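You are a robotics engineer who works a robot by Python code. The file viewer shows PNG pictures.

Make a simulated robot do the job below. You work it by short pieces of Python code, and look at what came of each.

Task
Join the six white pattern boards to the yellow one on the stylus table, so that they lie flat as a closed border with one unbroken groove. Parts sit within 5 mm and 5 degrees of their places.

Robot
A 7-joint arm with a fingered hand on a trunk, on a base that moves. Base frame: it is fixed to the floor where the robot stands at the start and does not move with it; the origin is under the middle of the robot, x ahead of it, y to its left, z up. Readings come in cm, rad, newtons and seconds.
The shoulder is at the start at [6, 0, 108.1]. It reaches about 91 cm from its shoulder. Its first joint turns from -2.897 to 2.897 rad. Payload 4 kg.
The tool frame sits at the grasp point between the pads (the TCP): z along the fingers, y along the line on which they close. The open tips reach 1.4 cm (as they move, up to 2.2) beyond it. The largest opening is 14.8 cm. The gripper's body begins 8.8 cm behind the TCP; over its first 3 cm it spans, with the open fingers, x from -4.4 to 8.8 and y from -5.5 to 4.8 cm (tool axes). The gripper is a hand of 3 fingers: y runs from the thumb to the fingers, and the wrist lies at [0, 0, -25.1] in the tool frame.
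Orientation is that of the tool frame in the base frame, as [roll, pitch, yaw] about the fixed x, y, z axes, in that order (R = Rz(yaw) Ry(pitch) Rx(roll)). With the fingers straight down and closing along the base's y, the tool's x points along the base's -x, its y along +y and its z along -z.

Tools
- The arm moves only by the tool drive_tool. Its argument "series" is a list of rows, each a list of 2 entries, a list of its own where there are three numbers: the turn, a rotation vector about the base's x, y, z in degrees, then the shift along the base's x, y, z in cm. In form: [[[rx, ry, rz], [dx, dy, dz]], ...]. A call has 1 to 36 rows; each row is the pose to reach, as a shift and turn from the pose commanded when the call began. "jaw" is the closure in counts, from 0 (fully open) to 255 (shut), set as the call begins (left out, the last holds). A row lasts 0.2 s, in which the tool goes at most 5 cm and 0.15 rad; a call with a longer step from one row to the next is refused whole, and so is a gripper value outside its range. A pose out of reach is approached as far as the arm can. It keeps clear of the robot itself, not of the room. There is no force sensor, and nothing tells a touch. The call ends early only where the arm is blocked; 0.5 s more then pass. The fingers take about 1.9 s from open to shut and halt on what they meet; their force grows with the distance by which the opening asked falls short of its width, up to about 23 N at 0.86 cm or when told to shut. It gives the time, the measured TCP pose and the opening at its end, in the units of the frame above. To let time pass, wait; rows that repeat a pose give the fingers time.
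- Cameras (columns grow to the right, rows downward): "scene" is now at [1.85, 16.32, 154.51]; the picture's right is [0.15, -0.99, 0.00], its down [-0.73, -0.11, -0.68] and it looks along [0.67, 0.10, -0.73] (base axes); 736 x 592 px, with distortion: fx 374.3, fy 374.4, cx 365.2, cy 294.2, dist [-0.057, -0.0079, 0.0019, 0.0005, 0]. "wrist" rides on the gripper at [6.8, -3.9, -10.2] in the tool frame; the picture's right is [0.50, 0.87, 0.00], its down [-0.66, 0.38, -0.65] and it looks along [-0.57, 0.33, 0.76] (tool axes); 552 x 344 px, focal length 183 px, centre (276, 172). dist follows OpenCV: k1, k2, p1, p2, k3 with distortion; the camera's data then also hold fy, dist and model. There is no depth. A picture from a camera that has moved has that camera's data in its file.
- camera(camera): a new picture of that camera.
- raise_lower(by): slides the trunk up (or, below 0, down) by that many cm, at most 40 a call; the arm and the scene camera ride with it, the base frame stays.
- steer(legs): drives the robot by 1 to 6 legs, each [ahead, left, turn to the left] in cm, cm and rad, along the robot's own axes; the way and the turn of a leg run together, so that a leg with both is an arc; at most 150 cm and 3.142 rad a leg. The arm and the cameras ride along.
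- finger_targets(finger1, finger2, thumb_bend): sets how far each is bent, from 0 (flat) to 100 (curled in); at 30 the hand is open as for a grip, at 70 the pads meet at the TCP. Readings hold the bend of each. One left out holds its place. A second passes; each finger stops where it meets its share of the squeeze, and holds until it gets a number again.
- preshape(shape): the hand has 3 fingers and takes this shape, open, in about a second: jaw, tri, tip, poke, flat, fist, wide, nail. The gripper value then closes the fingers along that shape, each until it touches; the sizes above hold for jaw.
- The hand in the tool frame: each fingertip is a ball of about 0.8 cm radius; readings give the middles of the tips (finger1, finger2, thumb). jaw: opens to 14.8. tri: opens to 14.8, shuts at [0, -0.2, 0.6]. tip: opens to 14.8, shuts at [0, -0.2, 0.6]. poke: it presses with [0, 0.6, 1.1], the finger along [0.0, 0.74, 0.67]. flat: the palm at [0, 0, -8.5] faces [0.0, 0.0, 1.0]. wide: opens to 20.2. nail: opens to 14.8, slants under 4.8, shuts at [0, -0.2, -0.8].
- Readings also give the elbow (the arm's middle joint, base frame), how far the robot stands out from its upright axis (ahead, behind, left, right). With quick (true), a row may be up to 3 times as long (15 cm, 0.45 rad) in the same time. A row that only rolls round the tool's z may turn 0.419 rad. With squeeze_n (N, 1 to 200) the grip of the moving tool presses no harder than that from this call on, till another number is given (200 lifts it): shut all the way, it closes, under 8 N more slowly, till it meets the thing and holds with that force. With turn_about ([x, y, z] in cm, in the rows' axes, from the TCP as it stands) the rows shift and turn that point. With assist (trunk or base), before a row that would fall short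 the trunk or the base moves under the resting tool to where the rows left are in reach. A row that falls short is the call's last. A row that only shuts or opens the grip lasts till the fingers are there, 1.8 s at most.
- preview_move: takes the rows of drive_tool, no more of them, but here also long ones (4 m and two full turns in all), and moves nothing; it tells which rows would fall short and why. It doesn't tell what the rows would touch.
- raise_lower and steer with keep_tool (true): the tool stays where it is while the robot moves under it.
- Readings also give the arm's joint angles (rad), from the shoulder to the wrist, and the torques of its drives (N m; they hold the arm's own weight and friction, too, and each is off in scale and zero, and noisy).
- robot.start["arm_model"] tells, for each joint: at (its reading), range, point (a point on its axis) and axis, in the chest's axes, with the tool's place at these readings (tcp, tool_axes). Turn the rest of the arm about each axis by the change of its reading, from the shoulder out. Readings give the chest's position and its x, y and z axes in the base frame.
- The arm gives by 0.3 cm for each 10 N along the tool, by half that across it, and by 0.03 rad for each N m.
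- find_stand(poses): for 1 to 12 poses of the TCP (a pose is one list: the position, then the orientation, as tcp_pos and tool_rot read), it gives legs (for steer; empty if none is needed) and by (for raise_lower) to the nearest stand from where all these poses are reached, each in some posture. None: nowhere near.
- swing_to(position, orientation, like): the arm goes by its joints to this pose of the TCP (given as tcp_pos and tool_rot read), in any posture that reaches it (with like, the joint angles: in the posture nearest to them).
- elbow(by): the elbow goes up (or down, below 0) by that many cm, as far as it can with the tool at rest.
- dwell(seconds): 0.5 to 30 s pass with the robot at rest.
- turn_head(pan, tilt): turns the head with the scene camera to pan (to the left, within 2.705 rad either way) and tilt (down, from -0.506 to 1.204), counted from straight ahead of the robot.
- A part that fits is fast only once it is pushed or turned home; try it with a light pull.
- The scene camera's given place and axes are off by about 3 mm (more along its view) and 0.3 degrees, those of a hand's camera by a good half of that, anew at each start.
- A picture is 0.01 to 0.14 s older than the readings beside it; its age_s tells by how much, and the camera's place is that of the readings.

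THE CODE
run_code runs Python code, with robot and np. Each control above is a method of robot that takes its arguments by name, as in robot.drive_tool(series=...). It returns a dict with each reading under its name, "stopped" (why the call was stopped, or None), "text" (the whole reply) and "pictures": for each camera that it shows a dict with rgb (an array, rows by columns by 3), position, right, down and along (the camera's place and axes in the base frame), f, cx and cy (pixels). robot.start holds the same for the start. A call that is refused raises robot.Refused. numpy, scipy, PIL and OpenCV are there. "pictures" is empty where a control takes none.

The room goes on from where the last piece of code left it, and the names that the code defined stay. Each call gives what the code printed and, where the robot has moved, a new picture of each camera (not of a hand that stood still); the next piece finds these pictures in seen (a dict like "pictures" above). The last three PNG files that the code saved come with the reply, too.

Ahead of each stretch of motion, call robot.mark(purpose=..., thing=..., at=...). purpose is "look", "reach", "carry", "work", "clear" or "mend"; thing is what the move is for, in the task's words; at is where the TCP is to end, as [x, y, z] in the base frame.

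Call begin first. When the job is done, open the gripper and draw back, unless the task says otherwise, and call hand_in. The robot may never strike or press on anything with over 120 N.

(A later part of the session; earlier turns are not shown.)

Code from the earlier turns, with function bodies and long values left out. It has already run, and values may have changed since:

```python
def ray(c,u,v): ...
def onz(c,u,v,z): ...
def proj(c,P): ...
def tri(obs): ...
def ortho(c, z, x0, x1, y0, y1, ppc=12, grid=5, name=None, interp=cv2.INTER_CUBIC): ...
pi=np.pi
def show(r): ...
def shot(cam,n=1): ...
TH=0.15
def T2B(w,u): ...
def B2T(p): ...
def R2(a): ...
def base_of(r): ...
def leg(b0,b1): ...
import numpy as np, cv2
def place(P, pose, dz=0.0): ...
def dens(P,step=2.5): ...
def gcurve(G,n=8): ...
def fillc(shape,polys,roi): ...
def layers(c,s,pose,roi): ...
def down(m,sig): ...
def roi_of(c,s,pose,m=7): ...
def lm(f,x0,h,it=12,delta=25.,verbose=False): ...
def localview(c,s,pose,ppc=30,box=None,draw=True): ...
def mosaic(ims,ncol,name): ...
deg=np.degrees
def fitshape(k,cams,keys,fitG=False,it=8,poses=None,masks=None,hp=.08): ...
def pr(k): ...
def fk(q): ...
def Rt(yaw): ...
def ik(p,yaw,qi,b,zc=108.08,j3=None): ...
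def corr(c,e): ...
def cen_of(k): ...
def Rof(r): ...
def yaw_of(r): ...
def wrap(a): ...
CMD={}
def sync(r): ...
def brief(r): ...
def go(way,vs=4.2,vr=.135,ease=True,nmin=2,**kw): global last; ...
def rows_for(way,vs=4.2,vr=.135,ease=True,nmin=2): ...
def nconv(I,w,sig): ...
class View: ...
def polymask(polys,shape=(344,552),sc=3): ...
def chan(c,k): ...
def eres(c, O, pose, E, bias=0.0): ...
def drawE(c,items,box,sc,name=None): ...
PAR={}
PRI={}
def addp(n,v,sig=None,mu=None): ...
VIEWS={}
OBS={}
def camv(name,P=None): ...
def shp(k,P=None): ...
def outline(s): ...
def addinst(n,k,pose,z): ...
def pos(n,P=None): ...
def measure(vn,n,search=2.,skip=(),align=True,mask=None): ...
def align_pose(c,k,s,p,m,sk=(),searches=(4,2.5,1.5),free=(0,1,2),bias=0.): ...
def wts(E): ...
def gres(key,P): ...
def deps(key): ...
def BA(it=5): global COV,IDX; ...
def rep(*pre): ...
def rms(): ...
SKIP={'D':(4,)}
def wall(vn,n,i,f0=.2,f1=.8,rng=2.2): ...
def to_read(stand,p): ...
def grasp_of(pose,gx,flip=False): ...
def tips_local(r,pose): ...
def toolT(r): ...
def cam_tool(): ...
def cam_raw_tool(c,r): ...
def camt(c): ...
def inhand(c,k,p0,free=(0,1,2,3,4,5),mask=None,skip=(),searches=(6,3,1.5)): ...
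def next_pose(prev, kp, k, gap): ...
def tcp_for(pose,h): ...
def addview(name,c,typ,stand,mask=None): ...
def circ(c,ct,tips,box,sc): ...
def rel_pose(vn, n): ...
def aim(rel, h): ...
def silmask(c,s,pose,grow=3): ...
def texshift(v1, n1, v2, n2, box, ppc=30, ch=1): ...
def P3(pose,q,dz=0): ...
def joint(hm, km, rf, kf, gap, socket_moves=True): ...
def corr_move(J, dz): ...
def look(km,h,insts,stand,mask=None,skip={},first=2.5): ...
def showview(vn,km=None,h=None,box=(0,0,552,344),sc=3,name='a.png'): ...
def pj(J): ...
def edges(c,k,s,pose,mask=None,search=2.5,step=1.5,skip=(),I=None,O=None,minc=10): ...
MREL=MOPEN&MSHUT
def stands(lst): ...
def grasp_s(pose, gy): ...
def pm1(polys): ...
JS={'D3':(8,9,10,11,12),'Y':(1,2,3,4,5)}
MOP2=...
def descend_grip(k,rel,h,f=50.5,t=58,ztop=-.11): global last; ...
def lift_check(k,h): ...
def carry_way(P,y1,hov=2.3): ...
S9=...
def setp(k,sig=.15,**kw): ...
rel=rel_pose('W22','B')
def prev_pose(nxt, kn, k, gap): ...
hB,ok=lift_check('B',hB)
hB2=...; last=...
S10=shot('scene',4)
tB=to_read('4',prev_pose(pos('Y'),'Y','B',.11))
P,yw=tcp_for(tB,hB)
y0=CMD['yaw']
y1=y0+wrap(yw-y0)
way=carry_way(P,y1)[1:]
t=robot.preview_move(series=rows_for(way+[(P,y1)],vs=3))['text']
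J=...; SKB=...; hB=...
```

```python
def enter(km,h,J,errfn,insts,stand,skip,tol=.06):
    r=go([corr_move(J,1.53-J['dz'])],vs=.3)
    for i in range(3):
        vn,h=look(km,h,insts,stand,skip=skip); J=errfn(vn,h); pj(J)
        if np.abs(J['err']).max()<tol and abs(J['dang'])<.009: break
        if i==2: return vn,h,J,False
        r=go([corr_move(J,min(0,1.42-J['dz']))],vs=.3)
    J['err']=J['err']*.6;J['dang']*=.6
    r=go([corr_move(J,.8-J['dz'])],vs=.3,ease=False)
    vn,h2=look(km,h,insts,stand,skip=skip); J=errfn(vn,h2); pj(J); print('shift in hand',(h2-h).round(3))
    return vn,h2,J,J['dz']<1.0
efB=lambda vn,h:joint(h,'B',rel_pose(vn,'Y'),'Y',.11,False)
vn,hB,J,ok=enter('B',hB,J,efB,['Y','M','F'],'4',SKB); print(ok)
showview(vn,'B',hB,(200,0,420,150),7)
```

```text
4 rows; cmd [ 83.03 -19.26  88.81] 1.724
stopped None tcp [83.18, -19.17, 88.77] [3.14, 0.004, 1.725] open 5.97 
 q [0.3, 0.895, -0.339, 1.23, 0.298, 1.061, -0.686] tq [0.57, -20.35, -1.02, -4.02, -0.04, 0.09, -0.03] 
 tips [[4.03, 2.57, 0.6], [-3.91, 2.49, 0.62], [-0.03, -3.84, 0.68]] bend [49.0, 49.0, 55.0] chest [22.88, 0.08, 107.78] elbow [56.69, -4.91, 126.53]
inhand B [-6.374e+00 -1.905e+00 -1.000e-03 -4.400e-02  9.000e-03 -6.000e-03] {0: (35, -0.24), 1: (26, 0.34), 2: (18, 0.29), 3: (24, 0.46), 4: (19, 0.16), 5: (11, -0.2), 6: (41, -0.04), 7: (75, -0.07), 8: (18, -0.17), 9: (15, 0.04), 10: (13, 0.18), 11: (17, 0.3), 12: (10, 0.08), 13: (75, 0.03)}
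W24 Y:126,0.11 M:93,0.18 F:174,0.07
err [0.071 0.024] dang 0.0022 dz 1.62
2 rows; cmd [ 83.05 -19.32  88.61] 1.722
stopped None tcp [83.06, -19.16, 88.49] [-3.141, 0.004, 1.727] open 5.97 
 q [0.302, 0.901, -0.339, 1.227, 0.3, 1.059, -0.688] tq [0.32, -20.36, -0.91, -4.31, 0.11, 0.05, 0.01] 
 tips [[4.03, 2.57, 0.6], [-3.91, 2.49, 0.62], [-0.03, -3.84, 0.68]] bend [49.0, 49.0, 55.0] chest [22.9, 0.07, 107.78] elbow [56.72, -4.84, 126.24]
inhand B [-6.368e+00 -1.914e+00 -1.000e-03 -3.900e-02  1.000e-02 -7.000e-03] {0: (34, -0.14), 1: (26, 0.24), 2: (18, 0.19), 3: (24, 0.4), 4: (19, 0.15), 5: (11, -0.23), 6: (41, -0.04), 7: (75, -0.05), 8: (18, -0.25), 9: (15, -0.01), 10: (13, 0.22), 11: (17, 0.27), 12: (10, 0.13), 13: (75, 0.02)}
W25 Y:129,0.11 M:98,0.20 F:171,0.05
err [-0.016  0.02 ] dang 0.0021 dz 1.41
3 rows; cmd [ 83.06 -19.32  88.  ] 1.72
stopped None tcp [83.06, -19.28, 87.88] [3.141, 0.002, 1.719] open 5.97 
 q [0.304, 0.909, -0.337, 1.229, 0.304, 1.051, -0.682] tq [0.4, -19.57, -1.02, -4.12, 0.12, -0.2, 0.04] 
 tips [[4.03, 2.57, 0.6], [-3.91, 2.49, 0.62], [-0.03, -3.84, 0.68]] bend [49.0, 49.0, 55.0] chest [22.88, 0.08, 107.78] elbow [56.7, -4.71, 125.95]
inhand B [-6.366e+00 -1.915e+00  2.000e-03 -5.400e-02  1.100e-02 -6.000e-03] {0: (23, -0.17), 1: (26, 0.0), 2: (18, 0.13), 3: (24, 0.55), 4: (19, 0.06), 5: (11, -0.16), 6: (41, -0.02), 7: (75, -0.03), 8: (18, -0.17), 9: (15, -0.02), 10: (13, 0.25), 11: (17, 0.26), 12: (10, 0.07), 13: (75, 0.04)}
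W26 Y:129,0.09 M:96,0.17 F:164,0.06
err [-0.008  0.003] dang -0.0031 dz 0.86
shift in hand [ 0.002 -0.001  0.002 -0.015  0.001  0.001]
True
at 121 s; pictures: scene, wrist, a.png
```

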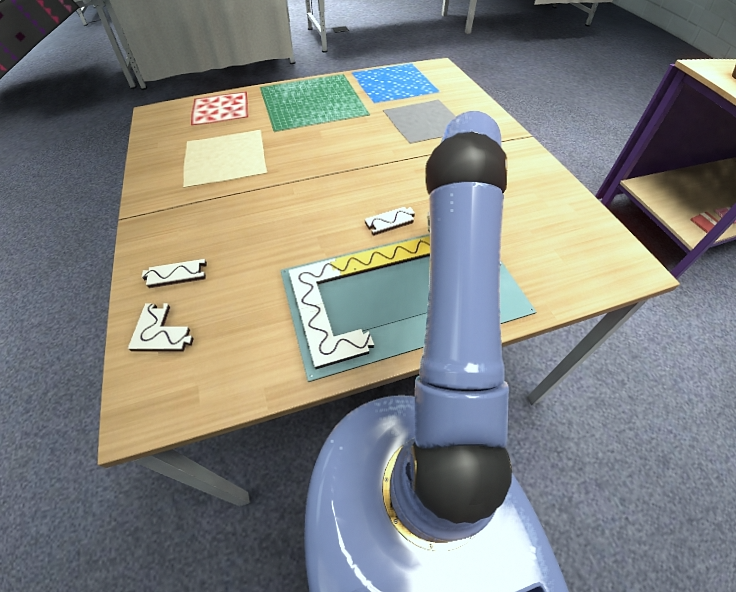

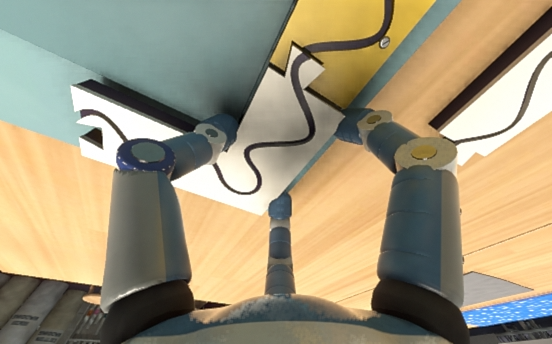

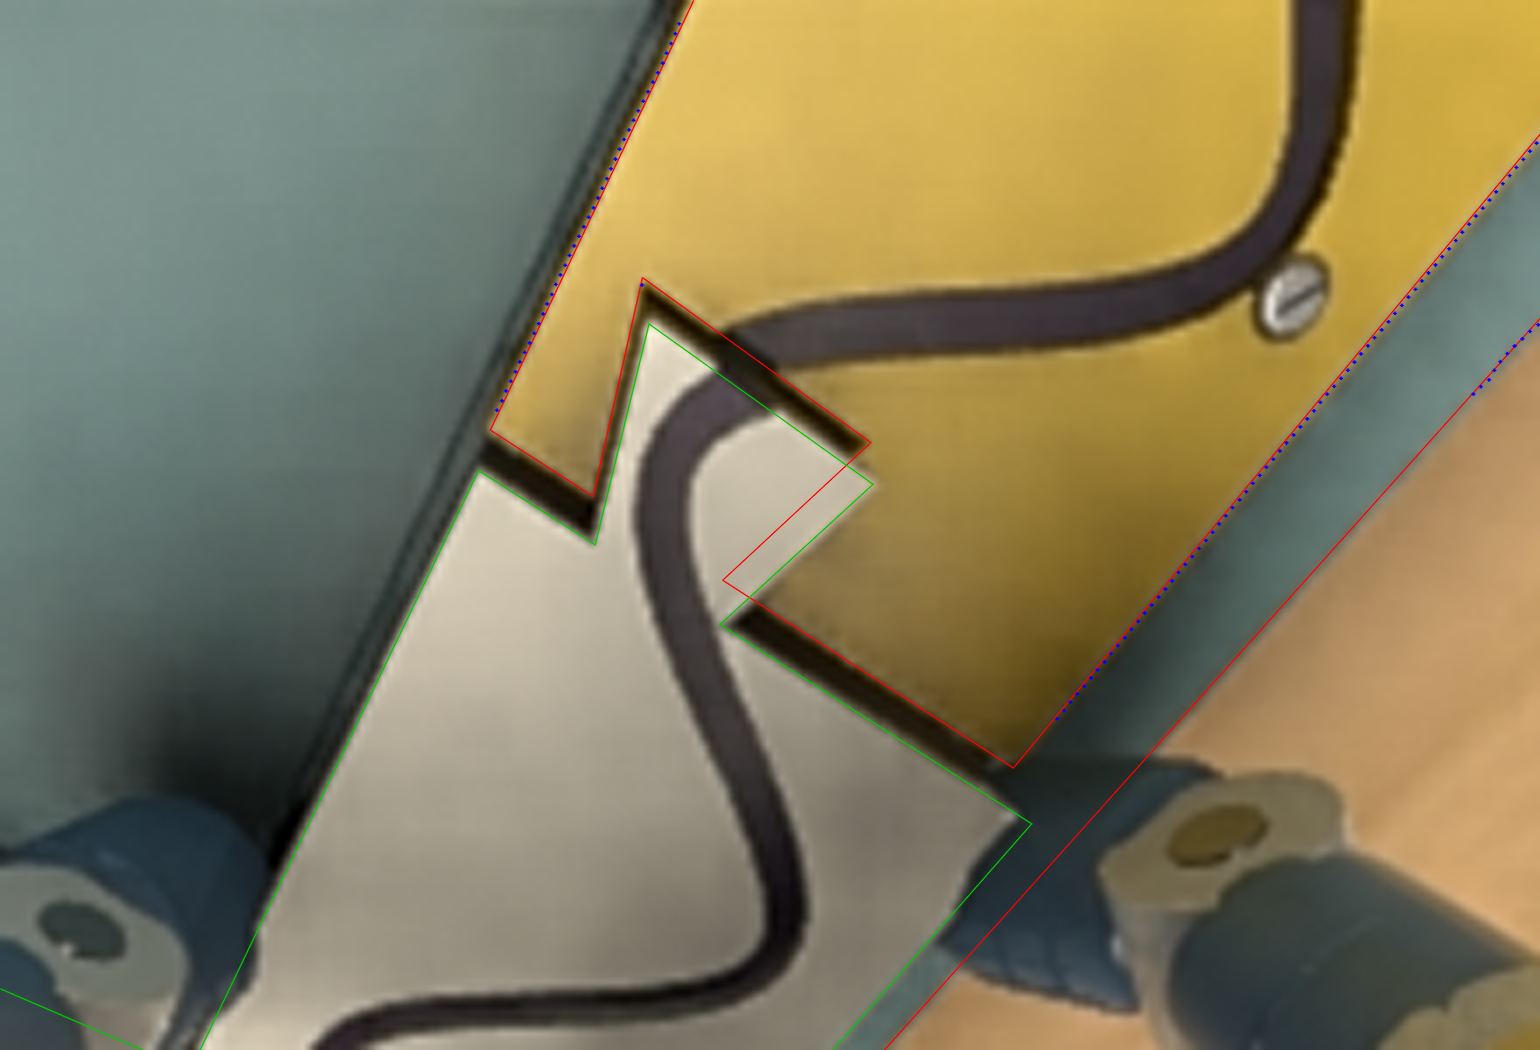

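```python
def finish(km,h,J,errfn,insts,stand,skip,thing,rel=(43,43,48),zt=-.17):
    global last
    J=dict(J); J['err']=J['err']*.7
    rest=max(0.03,h[3]-zt)
    r=go([corr_move(J,-J['dz']+rest)],vs=.3,ease=False)
    vn,h=look(km,h,insts,stand,skip=skip); J=errfn(vn,h);pj(J)
    if J['dz']<.4:
        robot.mark(purpose='clear',thing=thing,at=(CMD['p']+[0,0,3]).tolist())
        r=robot.finger_targets(finger1=rel[0],finger2=rel[1],thumb_bend=rel[2]); brief(r); last=r
        h=np.array(h);h[3]-=J['dz'];h[4:]=0
        vn,h=look(km,h,insts,stand,mask=MREL,skip=skip); J=errfn(vn,h);pj(J)
    return vn,h,J
vn,hB,J=finish('B',hB,J,efB,['Y','M','F'],'4',SKB,'white corner board at the far right corner')
showview(vn,None,None,(50,0,450,240),4)
```

```text
3 rows; cmd [ 83.07 -19.31  87.25] 1.724
stopped None tcp [82.96, -19.4, 87.44] [3.141, 0.004, 1.719] open 5.92 
 q [0.305, 0.918, -0.333, 1.23, 0.304, 1.04, -0.684] tq [0.7, -17.13, -0.76, -3.27, 0.02, -0.12, 0.0] 
 tips [[4.03, 2.57, 0.6], [-3.91, 2.49, 0.62], [-0.03, -3.84, 0.68]] bend [49.0, 49.0, 55.0] chest [22.86, 0.08, 107.79] elbow [57.2, -5.27, 125.79]
inhand B [-6.377 -1.906  0.    -0.065  0.01  -0.007] {0: (39, -0.1), 1: (26, -0.04), 2: (18, 0.01), 3: (24, 0.55), 4: (19, -0.24), 5: (11, -0.15), 6: (41, 0.03), 7: (75, -0.04), 8: (18, -0.1), 9: (15, 0.18), 10: (13, 0.16), 11: (17, 0.41), 12: (10, 0.06), 13: (75, 0.02)}
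W27 Y:132,0.07 M:110,0.20 F:160,0.11
err [-0.048  0.009] dang -0.0057 dz 0.28
stopped None tcp [83.05, -19.49, 87.21] [-3.138, 0.003, 1.728] open 8.12 
 q [0.305, 0.923, -0.333, 1.223, 0.3, 1.045, -0.688] tq [-0.34, -18.54, -0.87, -4.04, 0.19, -0.11, 0.07] 
 tips [[4.76, 2.98, 0.51], [-4.91, 3.04, 0.57], [0.02, -5.38, 0.67]] bend [44.0, 43.0, 44.0] chest [22.86, 0.08, 107.79] elbow [56.87, -4.99, 126.0]
inhand B [-6.349e+00 -1.841e+00 -1.200e-02 -1.330e-01  2.000e-03 -5.000e-03] {0: (38, -0.03), 1: (26, -0.12), 2: (17, -0.28), 3: (24, 0.68), 4: (19, -0.49), 5: (11, -0.28), 6: (43, 0.04), 7: (58, -0.02), 8: (19, -0.09), 9: (16, 0.04), 10: (6, 0.19), 11: (4, 0.45), 12: (5, 0.04), 13: (57, 0.02)}
W28 Y:120,0.09 M:122,0.32 F:131,0.09
err [-0.014  0.015] dang -0.0094 dz -0.04
at 123 s; pictures: scene, wrist, a.png
```

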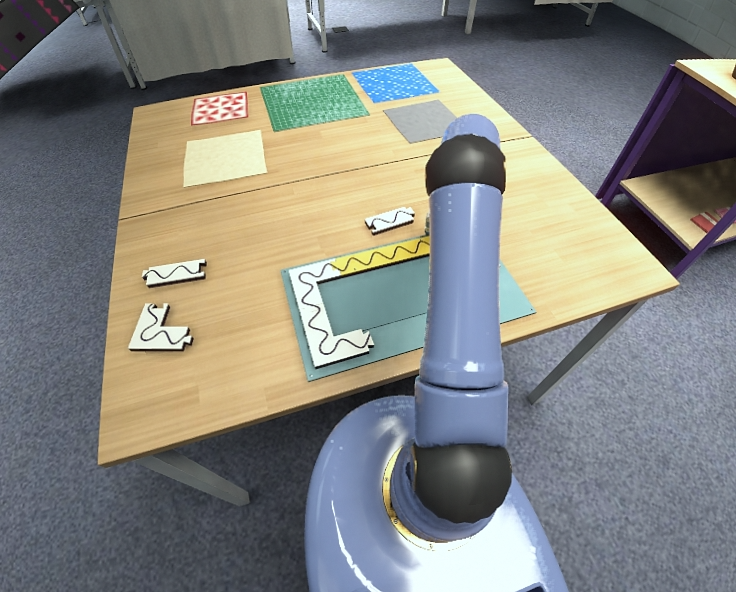

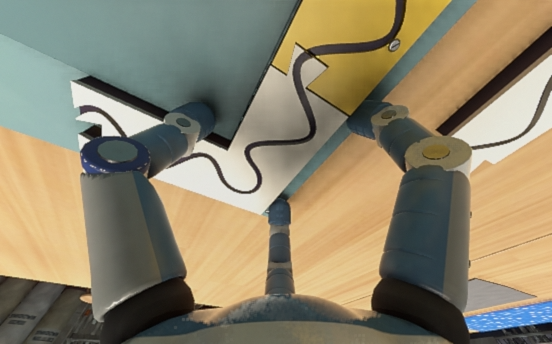

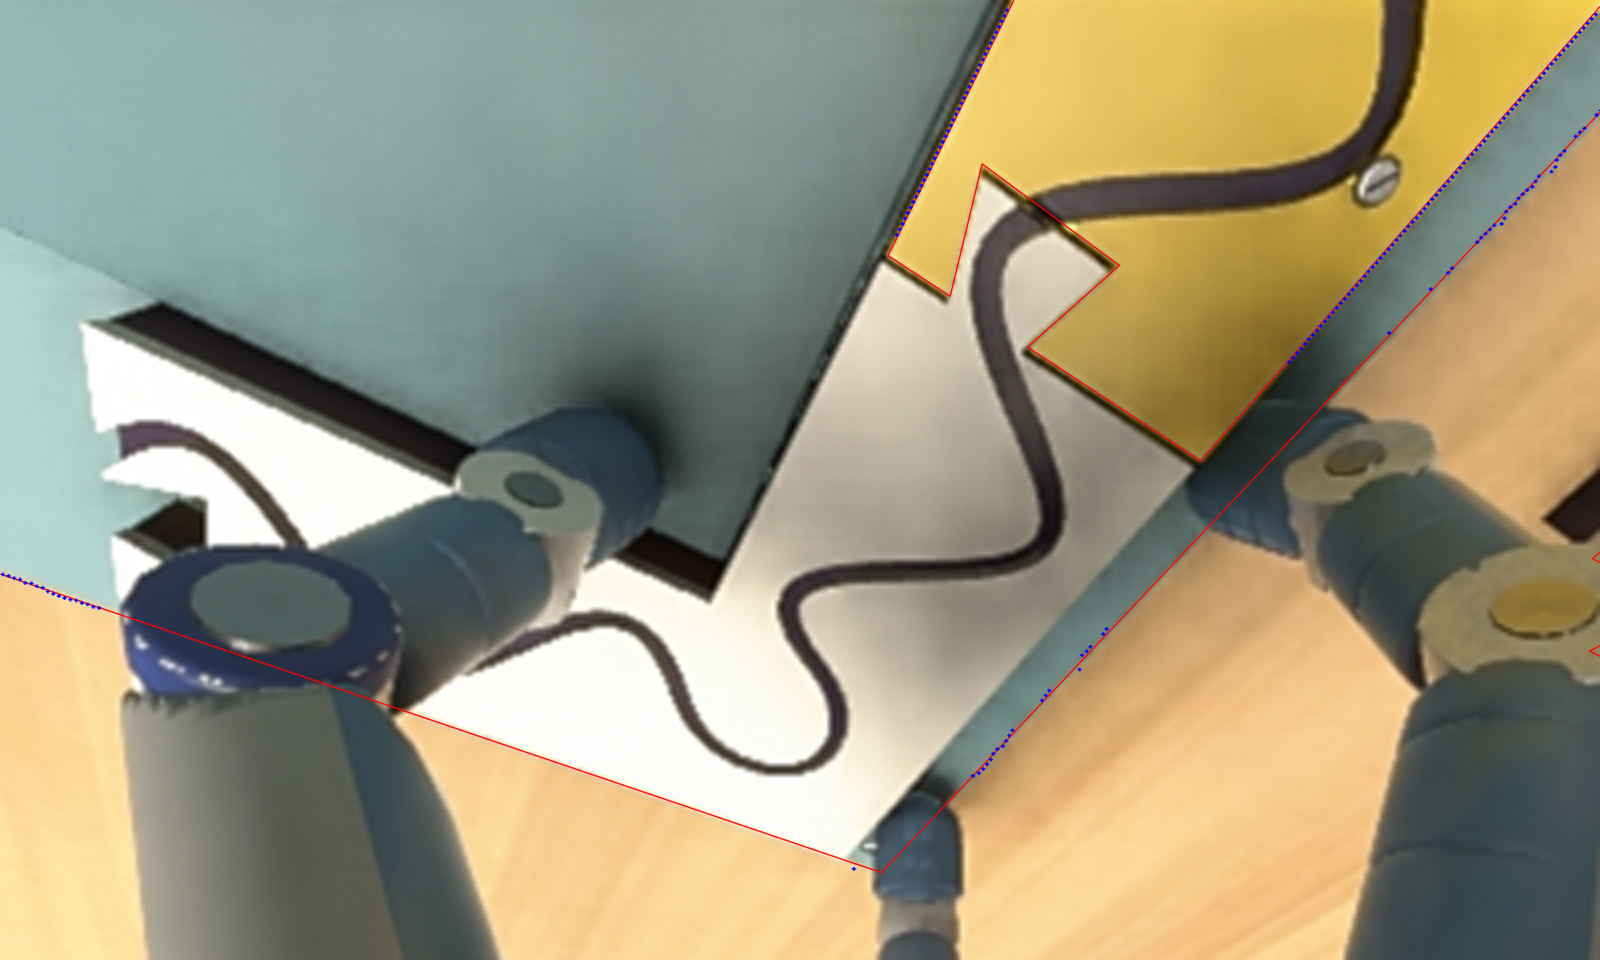

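```python
def to_hover(k,h0,stand,y1fn,thing,insts,sq=13):
    p=to_read(stand,pos(k)); P,yw=tcp_for(p,h0); y0=CMD['yaw']; y1=y1fn(y0,yw); d=P[:2]-CMD['p'][:2]; d/=np.linalg.norm(d); m=np.sign(y1-y0)*min(.15,abs(y1-y0)/4)
    way=[(CMD['p']+[0,0,2.6],y0),(np.r_[CMD['p'][:2]+4*d,92.8],y0+m),(np.r_[P[:2]-3*d,92.5],y1-m),([*P[:2],90.5],y1)]
    t=robot.preview_move(series=rows_for(way+[([*P[:2],86.6],y1)],vs=3.8,vr=.145))['text'];print(t,P,y0,y1)
    if 'every row' not in t: return None
    r=go(way[:1],vs=1.4,ease=False)
    robot.mark(purpose='reach',thing=thing,at=[*P[:2],86.6])
    r=go(way[1:],vs=4.2,vr=.145,jaw=72,squeeze_n=sq)
    vn,_=look(None,None,insts,stand,mask=MOP2,first=3,skip=JS)
    rep(k+'.','p.%s.'%k); showview(vn); rel=rel_pose(vn,k); print(rel.round(3)); return rel
hC0=[-6.5,-1.75,0,0,0,0]
rel=to_hover('C',hC0,'4',lambda y0,yw:y0+(yw-y0)%(2*pi),'white corner board for the near right corner',['C','E'])
S11=shot('scene',4)
```

```text
every row is in reach
fingertips at the last pose, as now bent (base frame): [[61.2, 44.1, 85.9], [62.7, 53.7, 85.9], [70.2, 47.5, 85.9]] [64.81516916 48.39456714 86.60168349] 1.7235211644616368 4.557099562713804
2 rows; cmd [ 83.07 -19.31  89.85] 1.724
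stopped None tcp [83.12, -19.36, 89.83] [-3.141, 0.004, 1.727] open 7.94 
 q [0.304, 0.883, -0.339, 1.211, 0.288, 1.093, -0.681] tq [0.32, -19.53, -1.17, -3.53, 0.0, 0.16, -0.03] 
 tips [[4.91, 2.9, 0.62], [-5.05, 2.9, 0.59], [0.04, -5.13, 0.61]] bend [43.0, 43.0, 46.0] chest [22.89, 0.08, 107.78] elbow [56.49, -4.9, 127.19]
21 rows; cmd [64.82 48.39 90.5 ] -1.726
stopped None tcp [64.69, 48.4, 90.4] [-3.138, 0.0, -1.728] open 10.61 
 q [-0.611, 0.925, 0.346, 1.114, -0.304, 1.148, -1.899] tq [0.18, -20.32, 2.61, -3.98, 0.06, 0.02, 0.04] 
 tips [[5.31, 3.0, 0.59], [-5.31, 3.06, 0.63], [-0.02, -6.2, 0.6]] bend [41.0, 41.0, 42.0] chest [22.88, 0.09, 107.72] elbow [49.24, 22.0, 125.31]
W29 C:268,0.17 E:158,0.12
C. L=11.359(0.012) Ls=11.056(0.013) tc=2.286(0.050) tn=1.134(0.103) tt=1.983(0.103) tl=1.321(0.007) sc=3.208(0.021) sn=1.809(0.106) st=2.835(0.097) sl=1.312(0.016)
p.C. 0=64.120(0.082) 1=55.262(0.074) 2=-1.728(0.001)
[-6.632e+00 -1.737e+00  0.000e+00 -3.894e+00  1.000e-03 -3.000e-03]
at 129 s; pictures: scene, wrist, a.png
```

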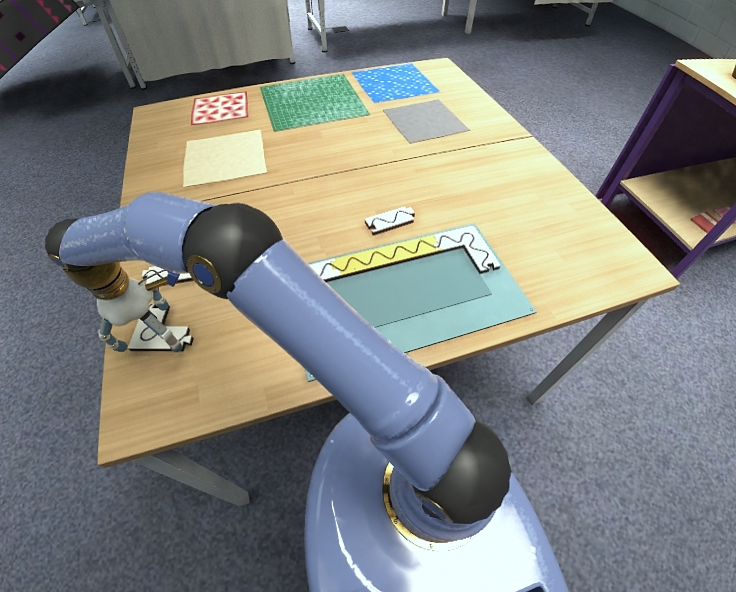

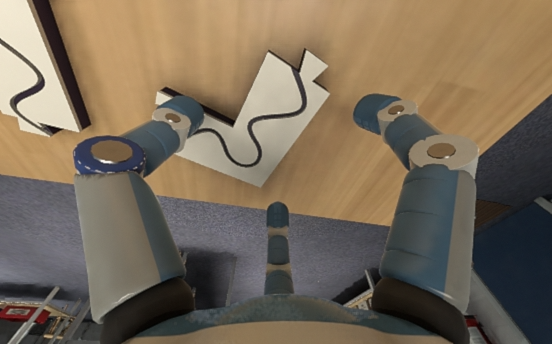

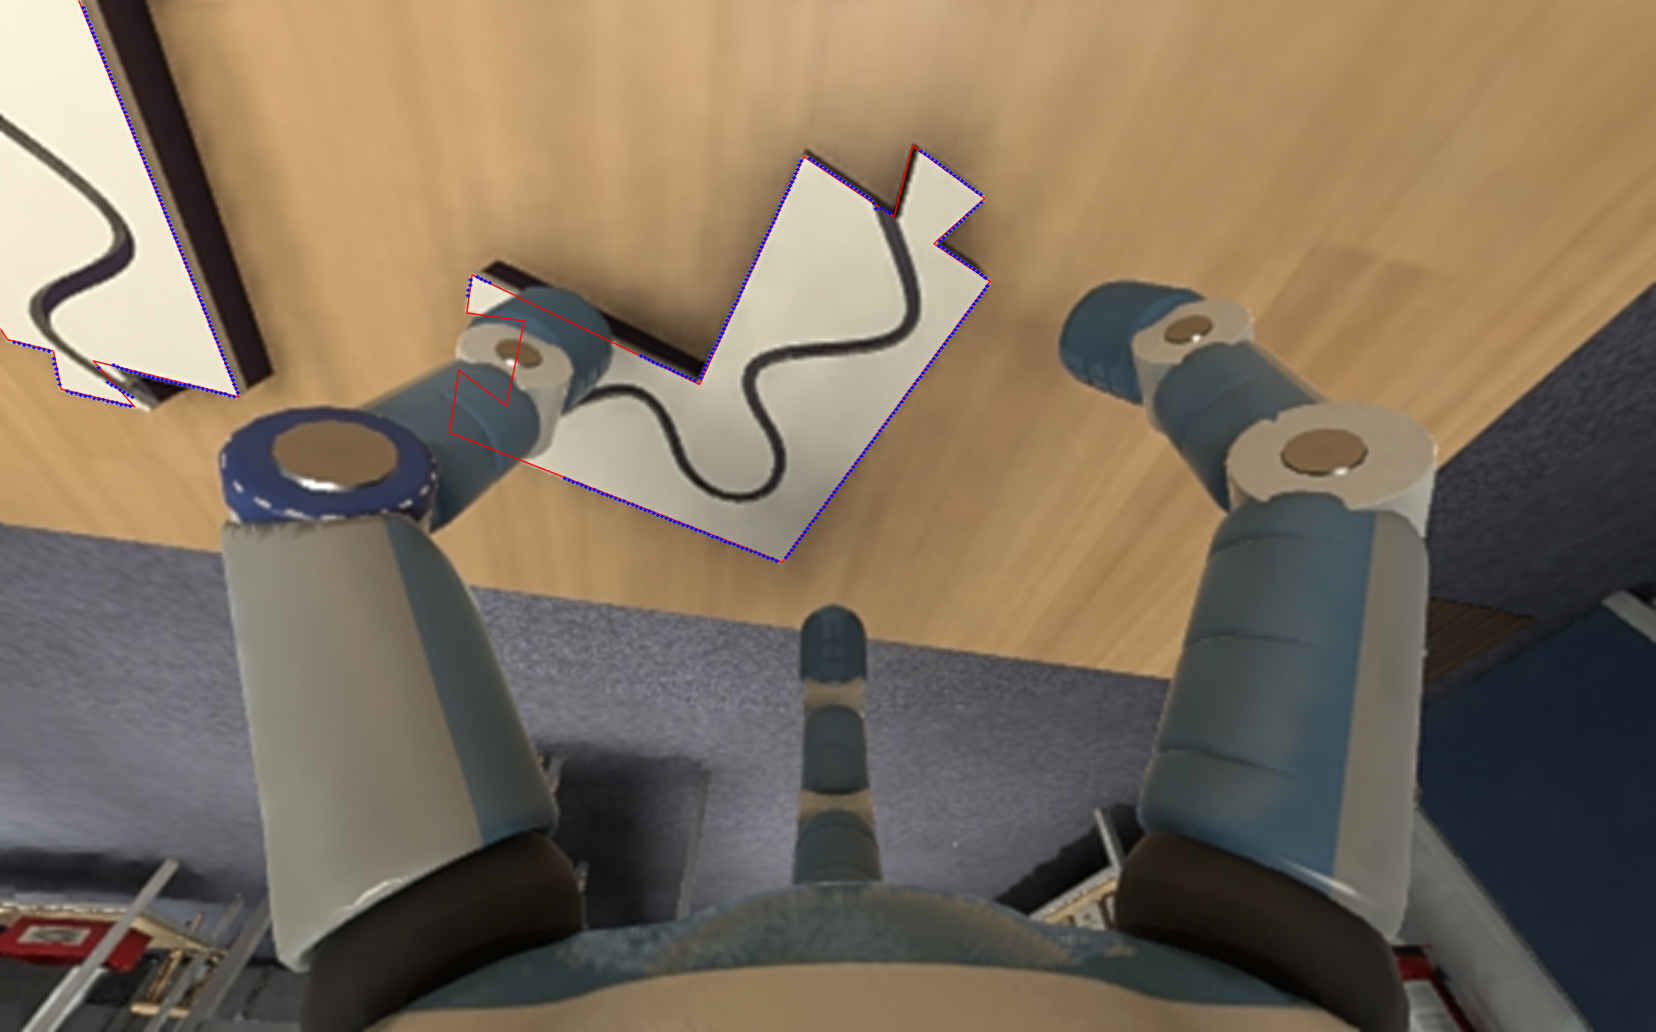

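```python
SKIP['C']=(); setp('C',tc=2.2,tn=1.0,tt=1.82); measure('W29','C',1.5)
addinst('B2','B',prev_pose(pos('Y'),'Y','B',.12),'z.Y'); JS['B2']=(1,2,3,4,5); JS['Y']=(1,2,3,4,5,7,8,9,10,11)
addview('S11',S11,'S','4',pm1([[(40,220),(150,185),(270,205),(330,270),(480,410),(520,450),(575,592),(300,592),(305,480),(350,410),(230,305),(200,355),(95,355)]]))
for v in('S11','W28'):
    if v=='W28': VIEWS[v]['mask']=MREL
    measure(v,'B2',2,skip=JS['B2'])
for n in('Y','F','M'): measure('S11',n,1.5,skip=JS.get(n,()))
BA(3); rep('C.','B.','p.B2.'); pj(joint(pos('B2'),'B',pos('Y'),'Y',0,False))
rel=rel_pose('W29','C')
hC=descend_grip('C',rel,hC0[:3],ztop=-.15)
tC=to_read('4',prev_pose(pos('B2'),'B','C',.12)); P,yw=tcp_for(tC,hC); y0=CMD['yaw']; y1=y0-(y0-yw)%(2*pi)
t=robot.preview_move(series=rows_for([(CMD['p']+[0,0,2],y0)]+carry_way(P,y1)+[(P,y1)],vs=3.5,vr=.147))['text']; print(t,P,y0,y1)
if 'every row' in t and last['opening']<6.3:
    robot.mark(purpose='carry',thing='white corner board to the near right corner',at=P.tolist())
    hC,ok=lift_check('C',hC)
    if ok:
        P,yw=tcp_for(tC,hC); y1=y0-(y0-yw)%(2*pi)
        r=go(carry_way(P,y1),vs=3.5,vr=.147)
        vn,hC=look('C',hC,['B2','M'],'4',skip=JS,first=4)
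        efC=lambda vn,h:joint(h,'C',rel_pose(vn,'B2'),'B',.12,False)
        J=efC(vn,hC);pj(J); showview(vn,'C',hC)
```

```text
C. L=11.360(0.012) Ls=11.057(0.013) tc=2.203(0.008) tn=0.979(0.022) tt=1.808(0.019) tl=1.321(0.007) sc=3.209(0.021) sn=1.812(0.106) st=2.838(0.097) sl=1.313(0.016)
B. L=11.065(0.014) Ls=13.738(0.015) tc=3.688(0.009) tn=1.094(0.023) tt=1.866(0.021) tl=1.297(0.008) sc=2.183(0.009) sn=1.120(0.021) st=1.954(0.032) sl=1.321(0.006)
p.B2. 0=85.852(0.063) 1=-25.322(0.067) 2=1.713(0.002)
err [-0.113  0.024] dang -0.0102 dz 0.00
5 rows; cmd [64.85 48.52 86.75] -1.726
stopped None tcp [64.93, 48.59, 86.71] [-3.138, 0.0, -1.73] open 10.61 
 q [-0.613, 0.983, 0.335, 1.122, -0.319, 1.082, -1.89] tq [0.26, -21.04, 2.75, -3.62, 0.03, 0.0, 0.02] 
 tips [[5.31, 3.0, 0.59], [-5.31, 3.06, 0.63], [-0.02, -6.2, 0.6]] bend [41.0, 41.0, 42.0] chest [22.89, 0.11, 107.72] elbow [49.82, 22.19, 123.48]
stopped None tcp [64.95, 48.61, 86.71] [-3.136, 0.002, -1.73] open 5.98 
 q [-0.614, 0.983, 0.335, 1.124, -0.319, 1.08, -1.888] tq [0.23, -20.33, 3.24, -3.65, 0.15, 0.06, -0.01] 
 tips [[3.97, 2.54, 0.58], [-3.98, 2.49, 0.61], [-0.01, -3.74, 0.68]] bend [49.0, 49.0, 55.0] chest [22.88, 0.1, 107.72] elbow [49.89, 22.33, 123.82]
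inhand C [-6.331e+00 -1.935e+00  0.000e+00 -1.670e-01  3.000e-03 -2.000e-03] {0: (44, -0.06), 1: (11, 0.11), 2: (18, 0.22), 3: (21, -0.1), 4: (19, -0.05), 5: (30, 0.2), 6: (46, 0.07), 7: (32, -0.06), 8: (8, -0.29), 9: (14, 0.05), 10: (3, -0.28), 13: (55, 0.02)}
every row is in reach
fingertips at the last pose, as now bent (base frame): [[71.3, -28.0, 86.6], [63.4, -29.2, 86.6], [66.4, -22.4, 86.5]] [ 66.90833619 -26.120692    87.33159243] 4.557522205842421 0.14262516223895538
3 rows; cmd [64.85 48.52 88.75] -1.726
stopped None tcp [64.88, 48.66, 88.76] [-3.138, 0.002, -1.73] open 5.92 
 q [-0.613, 0.955, 0.344, 1.11, -0.312, 1.121, -1.892] tq [0.1, -20.22, 2.87, -4.67, 0.06, 0.09, 0.01] 
 tips [[3.97, 2.54, 0.58], [-3.98, 2.49, 0.61], [-0.01, -3.74, 0.68]] bend [49.0, 49.0, 55.0] chest [22.88, 0.11, 107.72] elbow [49.76, 21.68, 124.63]
inhand C [-6.356e+00 -1.896e+00 -3.000e-03 -2.060e-01  1.000e-02 -6.000e-03] {0: (43, -0.05), 1: (11, 0.12), 2: (18, 0.16), 3: (21, -0.15), 4: (19, -0.03), 5: (30, 0.31), 6: (46, 0.1), 7: (33, -0.11), 8: (8, -0.32), 9: (14, -0.01), 10: (4, -0.31), 13: (48, 0.02)}
32 rows; cmd [ 66.93 -26.14  89.67] 0.145
stopped None tcp [66.95, -26.23, 89.69] [3.139, 0.002, 0.141] open 5.9 
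 q [0.218, 0.681, -0.721, 1.777, 0.555, 0.899, 0.379] tq [-0.11, -15.7, -2.44, -3.0, 0.07, 0.01, 0.0] 
 tips [[3.94, 2.54, 0.57], [-3.93, 2.48, 0.54], [-0.01, -3.74, 0.68]] bend [49.0, 49.0, 55.0] chest [22.87, 0.06, 107.73] elbow [52.0, -3.51, 132.5]
inhand C [-6.386e+00 -1.817e+00 -6.000e-03 -1.850e-01  6.000e-03 -1.000e-02] {0: (43, -0.11), 1: (11, 0.06), 2: (18, 0.28), 3: (21, 0.13), 4: (19, -0.16), 5: (31, 0.07), 6: (45, 0.18), 7: (34, 0.02), 8: (8, -1.09), 9: (14, 0.08), 10: (4, -1.08), 13: (56, 0.15)}
W30 B2:127,0.19 M:142,0.58
err [0.054 0.05 ] dang -0.0101 dz 2.41
at 139 s; pictures: scene, wrist, a.png
```

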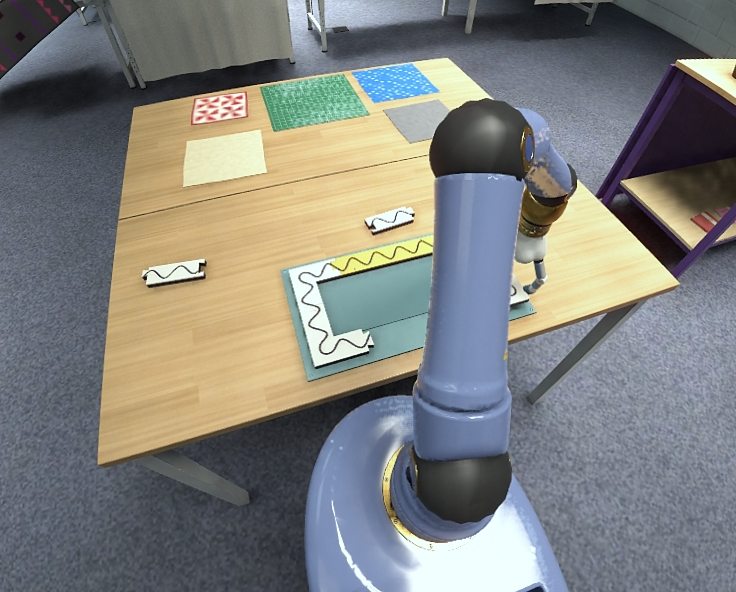

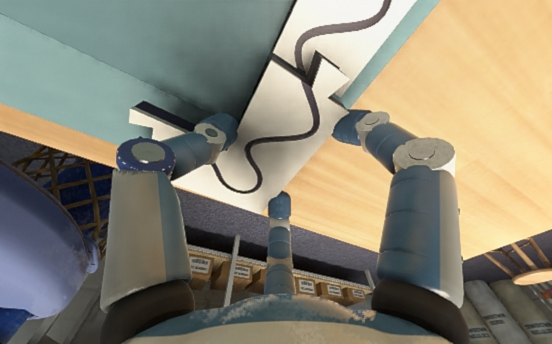

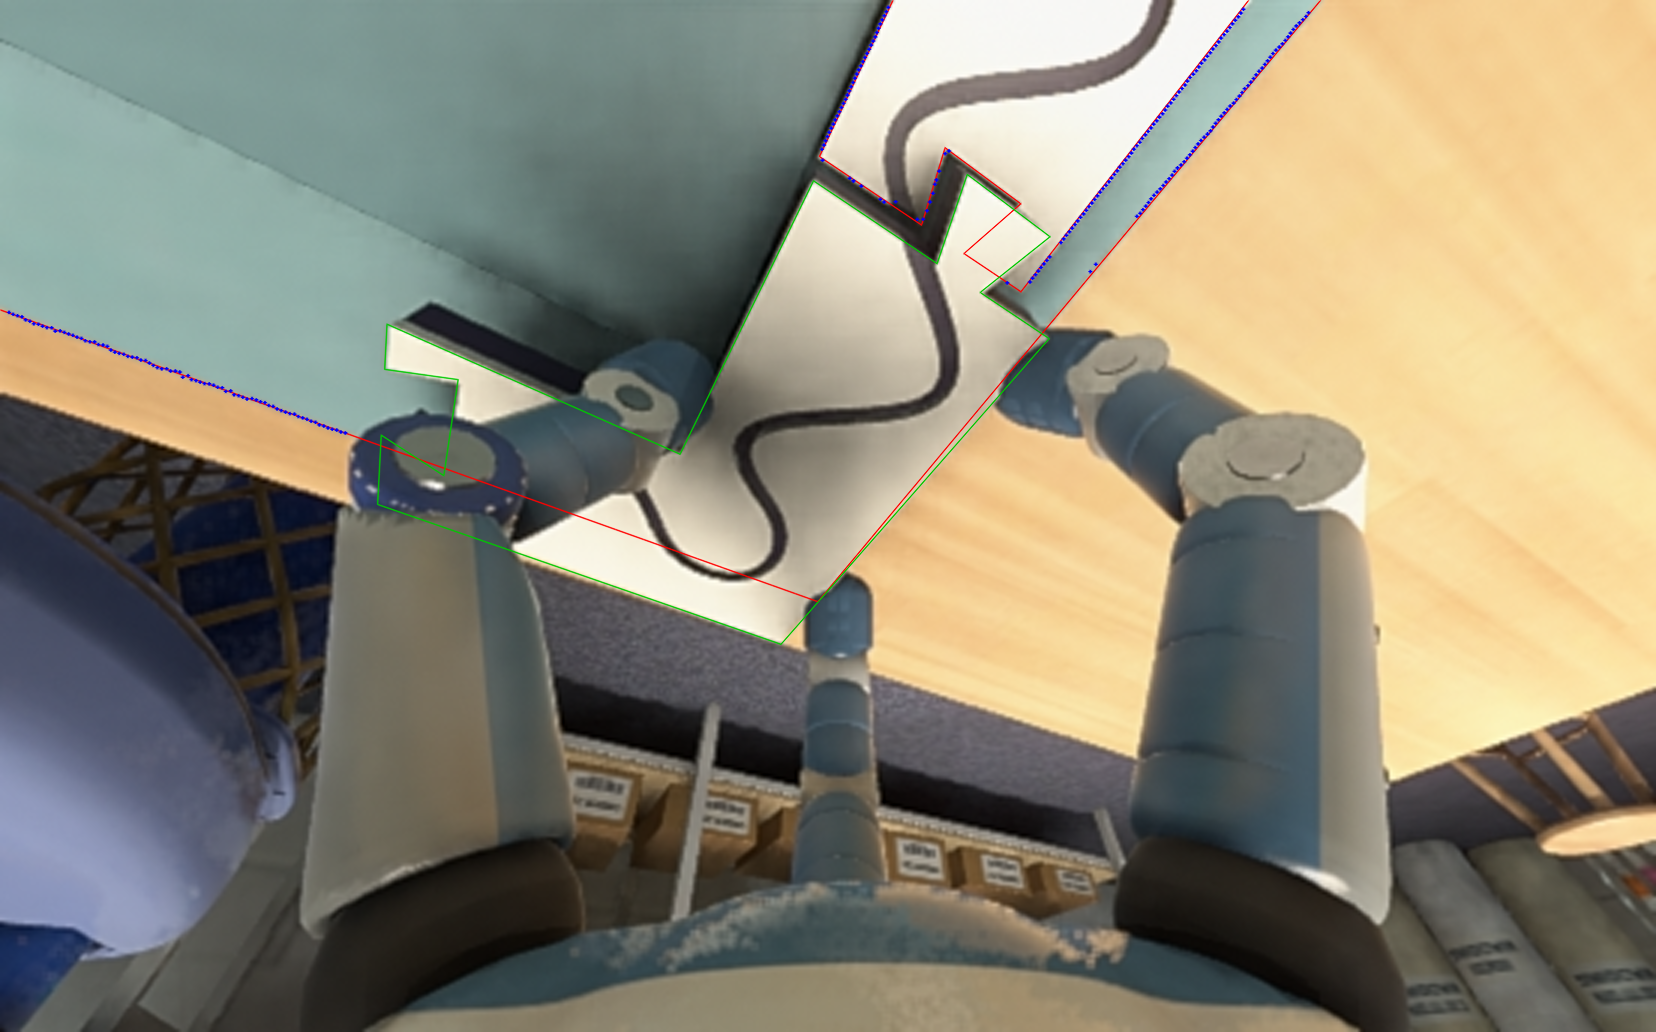

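```python
addview('S9',S9,'S','3',pm1([[(315,95),(360,95),(365,170),(385,200),(440,340),(490,420),(575,592),(300,592),(305,480),(370,400),(300,230)]]))
S12=shot('scene',4)
addview('S12',S12,'S','4',pm1([[(425,110),(520,90),(585,170),(555,310),(520,320),(520,450),(575,592),(300,592),(305,480),(405,390)]]))
for i in range(2):
    for v in('S9','S12'):
        for n in('A3','D4','Y','F','M')+(('E',) if v=='S12' else ()): measure(v,n,1.5,skip=JS.get(n,()))
    BA(2)
rep('p.A3.','p.D4.','p.Y.','p.B2.','E.','F.','W')
print('D-Y');pj(joint(pos('D4'),'D',pos('Y'),'Y',0));print('A-D');pj(joint(pos('A3'),'A',pos('D4'),'D',0))
def chainC(g):
    e=next_pose(pos('A3'),'A','E',g);f=next_pose(e,'E','F',g);return next_pose(f,'F','C',g)
Yp=np.array(pos('Y')); inY=lambda p:np.r_[R2(-Yp[2])@(np.array(p[:2])-Yp[:2]),wrap(p[2]-Yp[2])].round(3)
print('A',inY(pos('A3')),'D',inY(pos('D4')),'B',inY(pos('B2')))
print('C from A',inY(chainC(.12)),' C from B',inY(prev_pose(pos('B2'),'B','C',.12)),' C nominal',inY(prev_pose(prev_pose(pos('Y'),'Y','B',.12),'B','C',.12)))
n_=next_pose(next_pose(pos('Y'),'Y','D',.12),'D','A',.12); print('A nominal',inY(n_))
h2,E=inhand(VIEWS[vn]['c'],'C',hC,skip=(8,10,13),searches=(2,1.5))
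```

```text
p.A3. 0=53.905(0.065) 1=17.535(0.068) 2=4.866(0.002)
p.D4. 0=78.820(0.068) 1=21.444(0.069) 2=3.299(0.003)
p.Y. 0=84.280(0.058) 1=-14.218(0.062) 2=1.723(0.001)
p.B2. 0=85.870(0.062) 1=-25.337(0.065) 2=1.715(0.002)
E. L=13.229(0.020) tc=1.399(0.018) tn=0.861(0.043) tt=1.693(0.035) tl=1.332(0.014) sc=2.588(0.016) sn=2.581(0.065) st=3.574(0.068) sl=1.341(0.015)
F. L=11.636(0.015) tc=3.183(0.008) tn=1.779(0.021) tt=2.643(0.030) tl=1.329(0.010) sc=1.639(0.010) sn=1.241(0.034) st=2.532(0.048) sl=1.329(0.007)
W =5.187(0.005)
D-Y
err [ 0.075 -0.062] dang 0.0055 dz 0.00
A-D
err [0.091 0.009] dang -0.0040 dz 0.00
A [35.984 25.218 -3.14 ] D [ 3.6077e+01 -1.0000e-03  1.5760e+00] B [-1.1231e+01  1.1100e-01 -8.0000e-03]
C from A [-11.337  25.147  -1.569]  C from B [-11.03   25.331  -1.579]  C nominal [-11.187  25.221  -1.571]
A nominal [36.108 25.258 -3.142]
inhand C [-6.393 -1.794 -0.008 -0.196  0.011 -0.008] {0: (44, -0.01), 1: (11, 0.13), 2: (18, 0.06), 3: (21, 0.02), 4: (19, 0.04), 5: (31, 0.04), 6: (45, 0.02), 7: (34, 0.04), 9: (14, 0.18)}
at 139 s; pictures: none, as the robot has not moved
```

```python
hC=h2; SKC=dict(JS,held=(8,10,13))
def efC(vn,h):
    J=joint(h,'C',rel_pose(vn,'B2'),'B',.12,False); J['dang']-=.008; return J
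J=efC(vn,hC);pj(J)
vn,hC,J,ok=enter('C',hC,J,efC,['B2','M'],'4',SKC); print(ok)
showview(vn,'C',hC,(200,0,420,150),7)
```

```text
err [0.054 0.056] dang -0.0203 dz 2.45
5 rows; cmd [ 66.91 -26.3   88.75] 0.166
stopped None tcp [66.93, -26.31, 88.74] [3.138, 0.002, 0.161] open 5.9 
 q [0.234, 0.696, -0.703, 1.778, 0.565, 0.876, 0.351] tq [0.46, -15.0, -2.39, -3.56, 0.1, 0.05, 0.02] 
 tips [[3.94, 2.54, 0.57], [-3.93, 2.48, 0.54], [-0.01, -3.74, 0.68]] bend [49.0, 49.0, 55.0] chest [22.89, 0.08, 107.73] elbow [52.28, -3.7, 132.38]
inhand C [-6.383e+00 -1.814e+00 -6.000e-03 -1.950e-01  1.500e-02 -1.200e-02] {0: (47, -0.06), 1: (10, 0.08), 2: (18, -0.02), 3: (21, 0.05), 4: (19, 0.11), 5: (31, 0.03), 6: (45, 0.01), 7: (34, 0.02), 9: (14, 0.21)}
W31 B2:120,0.12 M:142,0.35
err [0.037 0.008] dang 0.0031 dz 1.52
3 rows; cmd [ 66.89 -26.3   88.03] 0.164
stopped None tcp [66.95, -26.24, 87.99] [3.138, 0.002, 0.161] open 5.87 
 q [0.239, 0.709, -0.693, 1.782, 0.574, 0.862, 0.344] tq [0.13, -15.32, -2.74, -3.28, 0.08, -0.02, 0.0] 
 tips [[3.94, 2.54, 0.57], [-3.93, 2.48, 0.54], [-0.01, -3.74, 0.68]] bend [50.0, 49.0, 55.0] chest [22.89, 0.07, 107.73] elbow [52.41, -3.58, 131.67]
inhand C [-6.392e+00 -1.825e+00 -5.000e-03 -2.330e-01  1.700e-02 -9.000e-03] {0: (45, -0.02), 1: (11, 0.09), 2: (18, 0.06), 3: (21, -0.01), 4: (19, -0.04), 5: (31, 0.02), 6: (45, 0.03), 7: (34, 0.02), 9: (14, 0.18)}
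W32 B2:126,0.08 M:158,0.34
err [0.045 0.033] dang 0.0042 dz 0.78
shift in hand [-0.009 -0.011  0.001 -0.039  0.002  0.003]
True
at 141 s; pictures: scene, wrist, a.png
```

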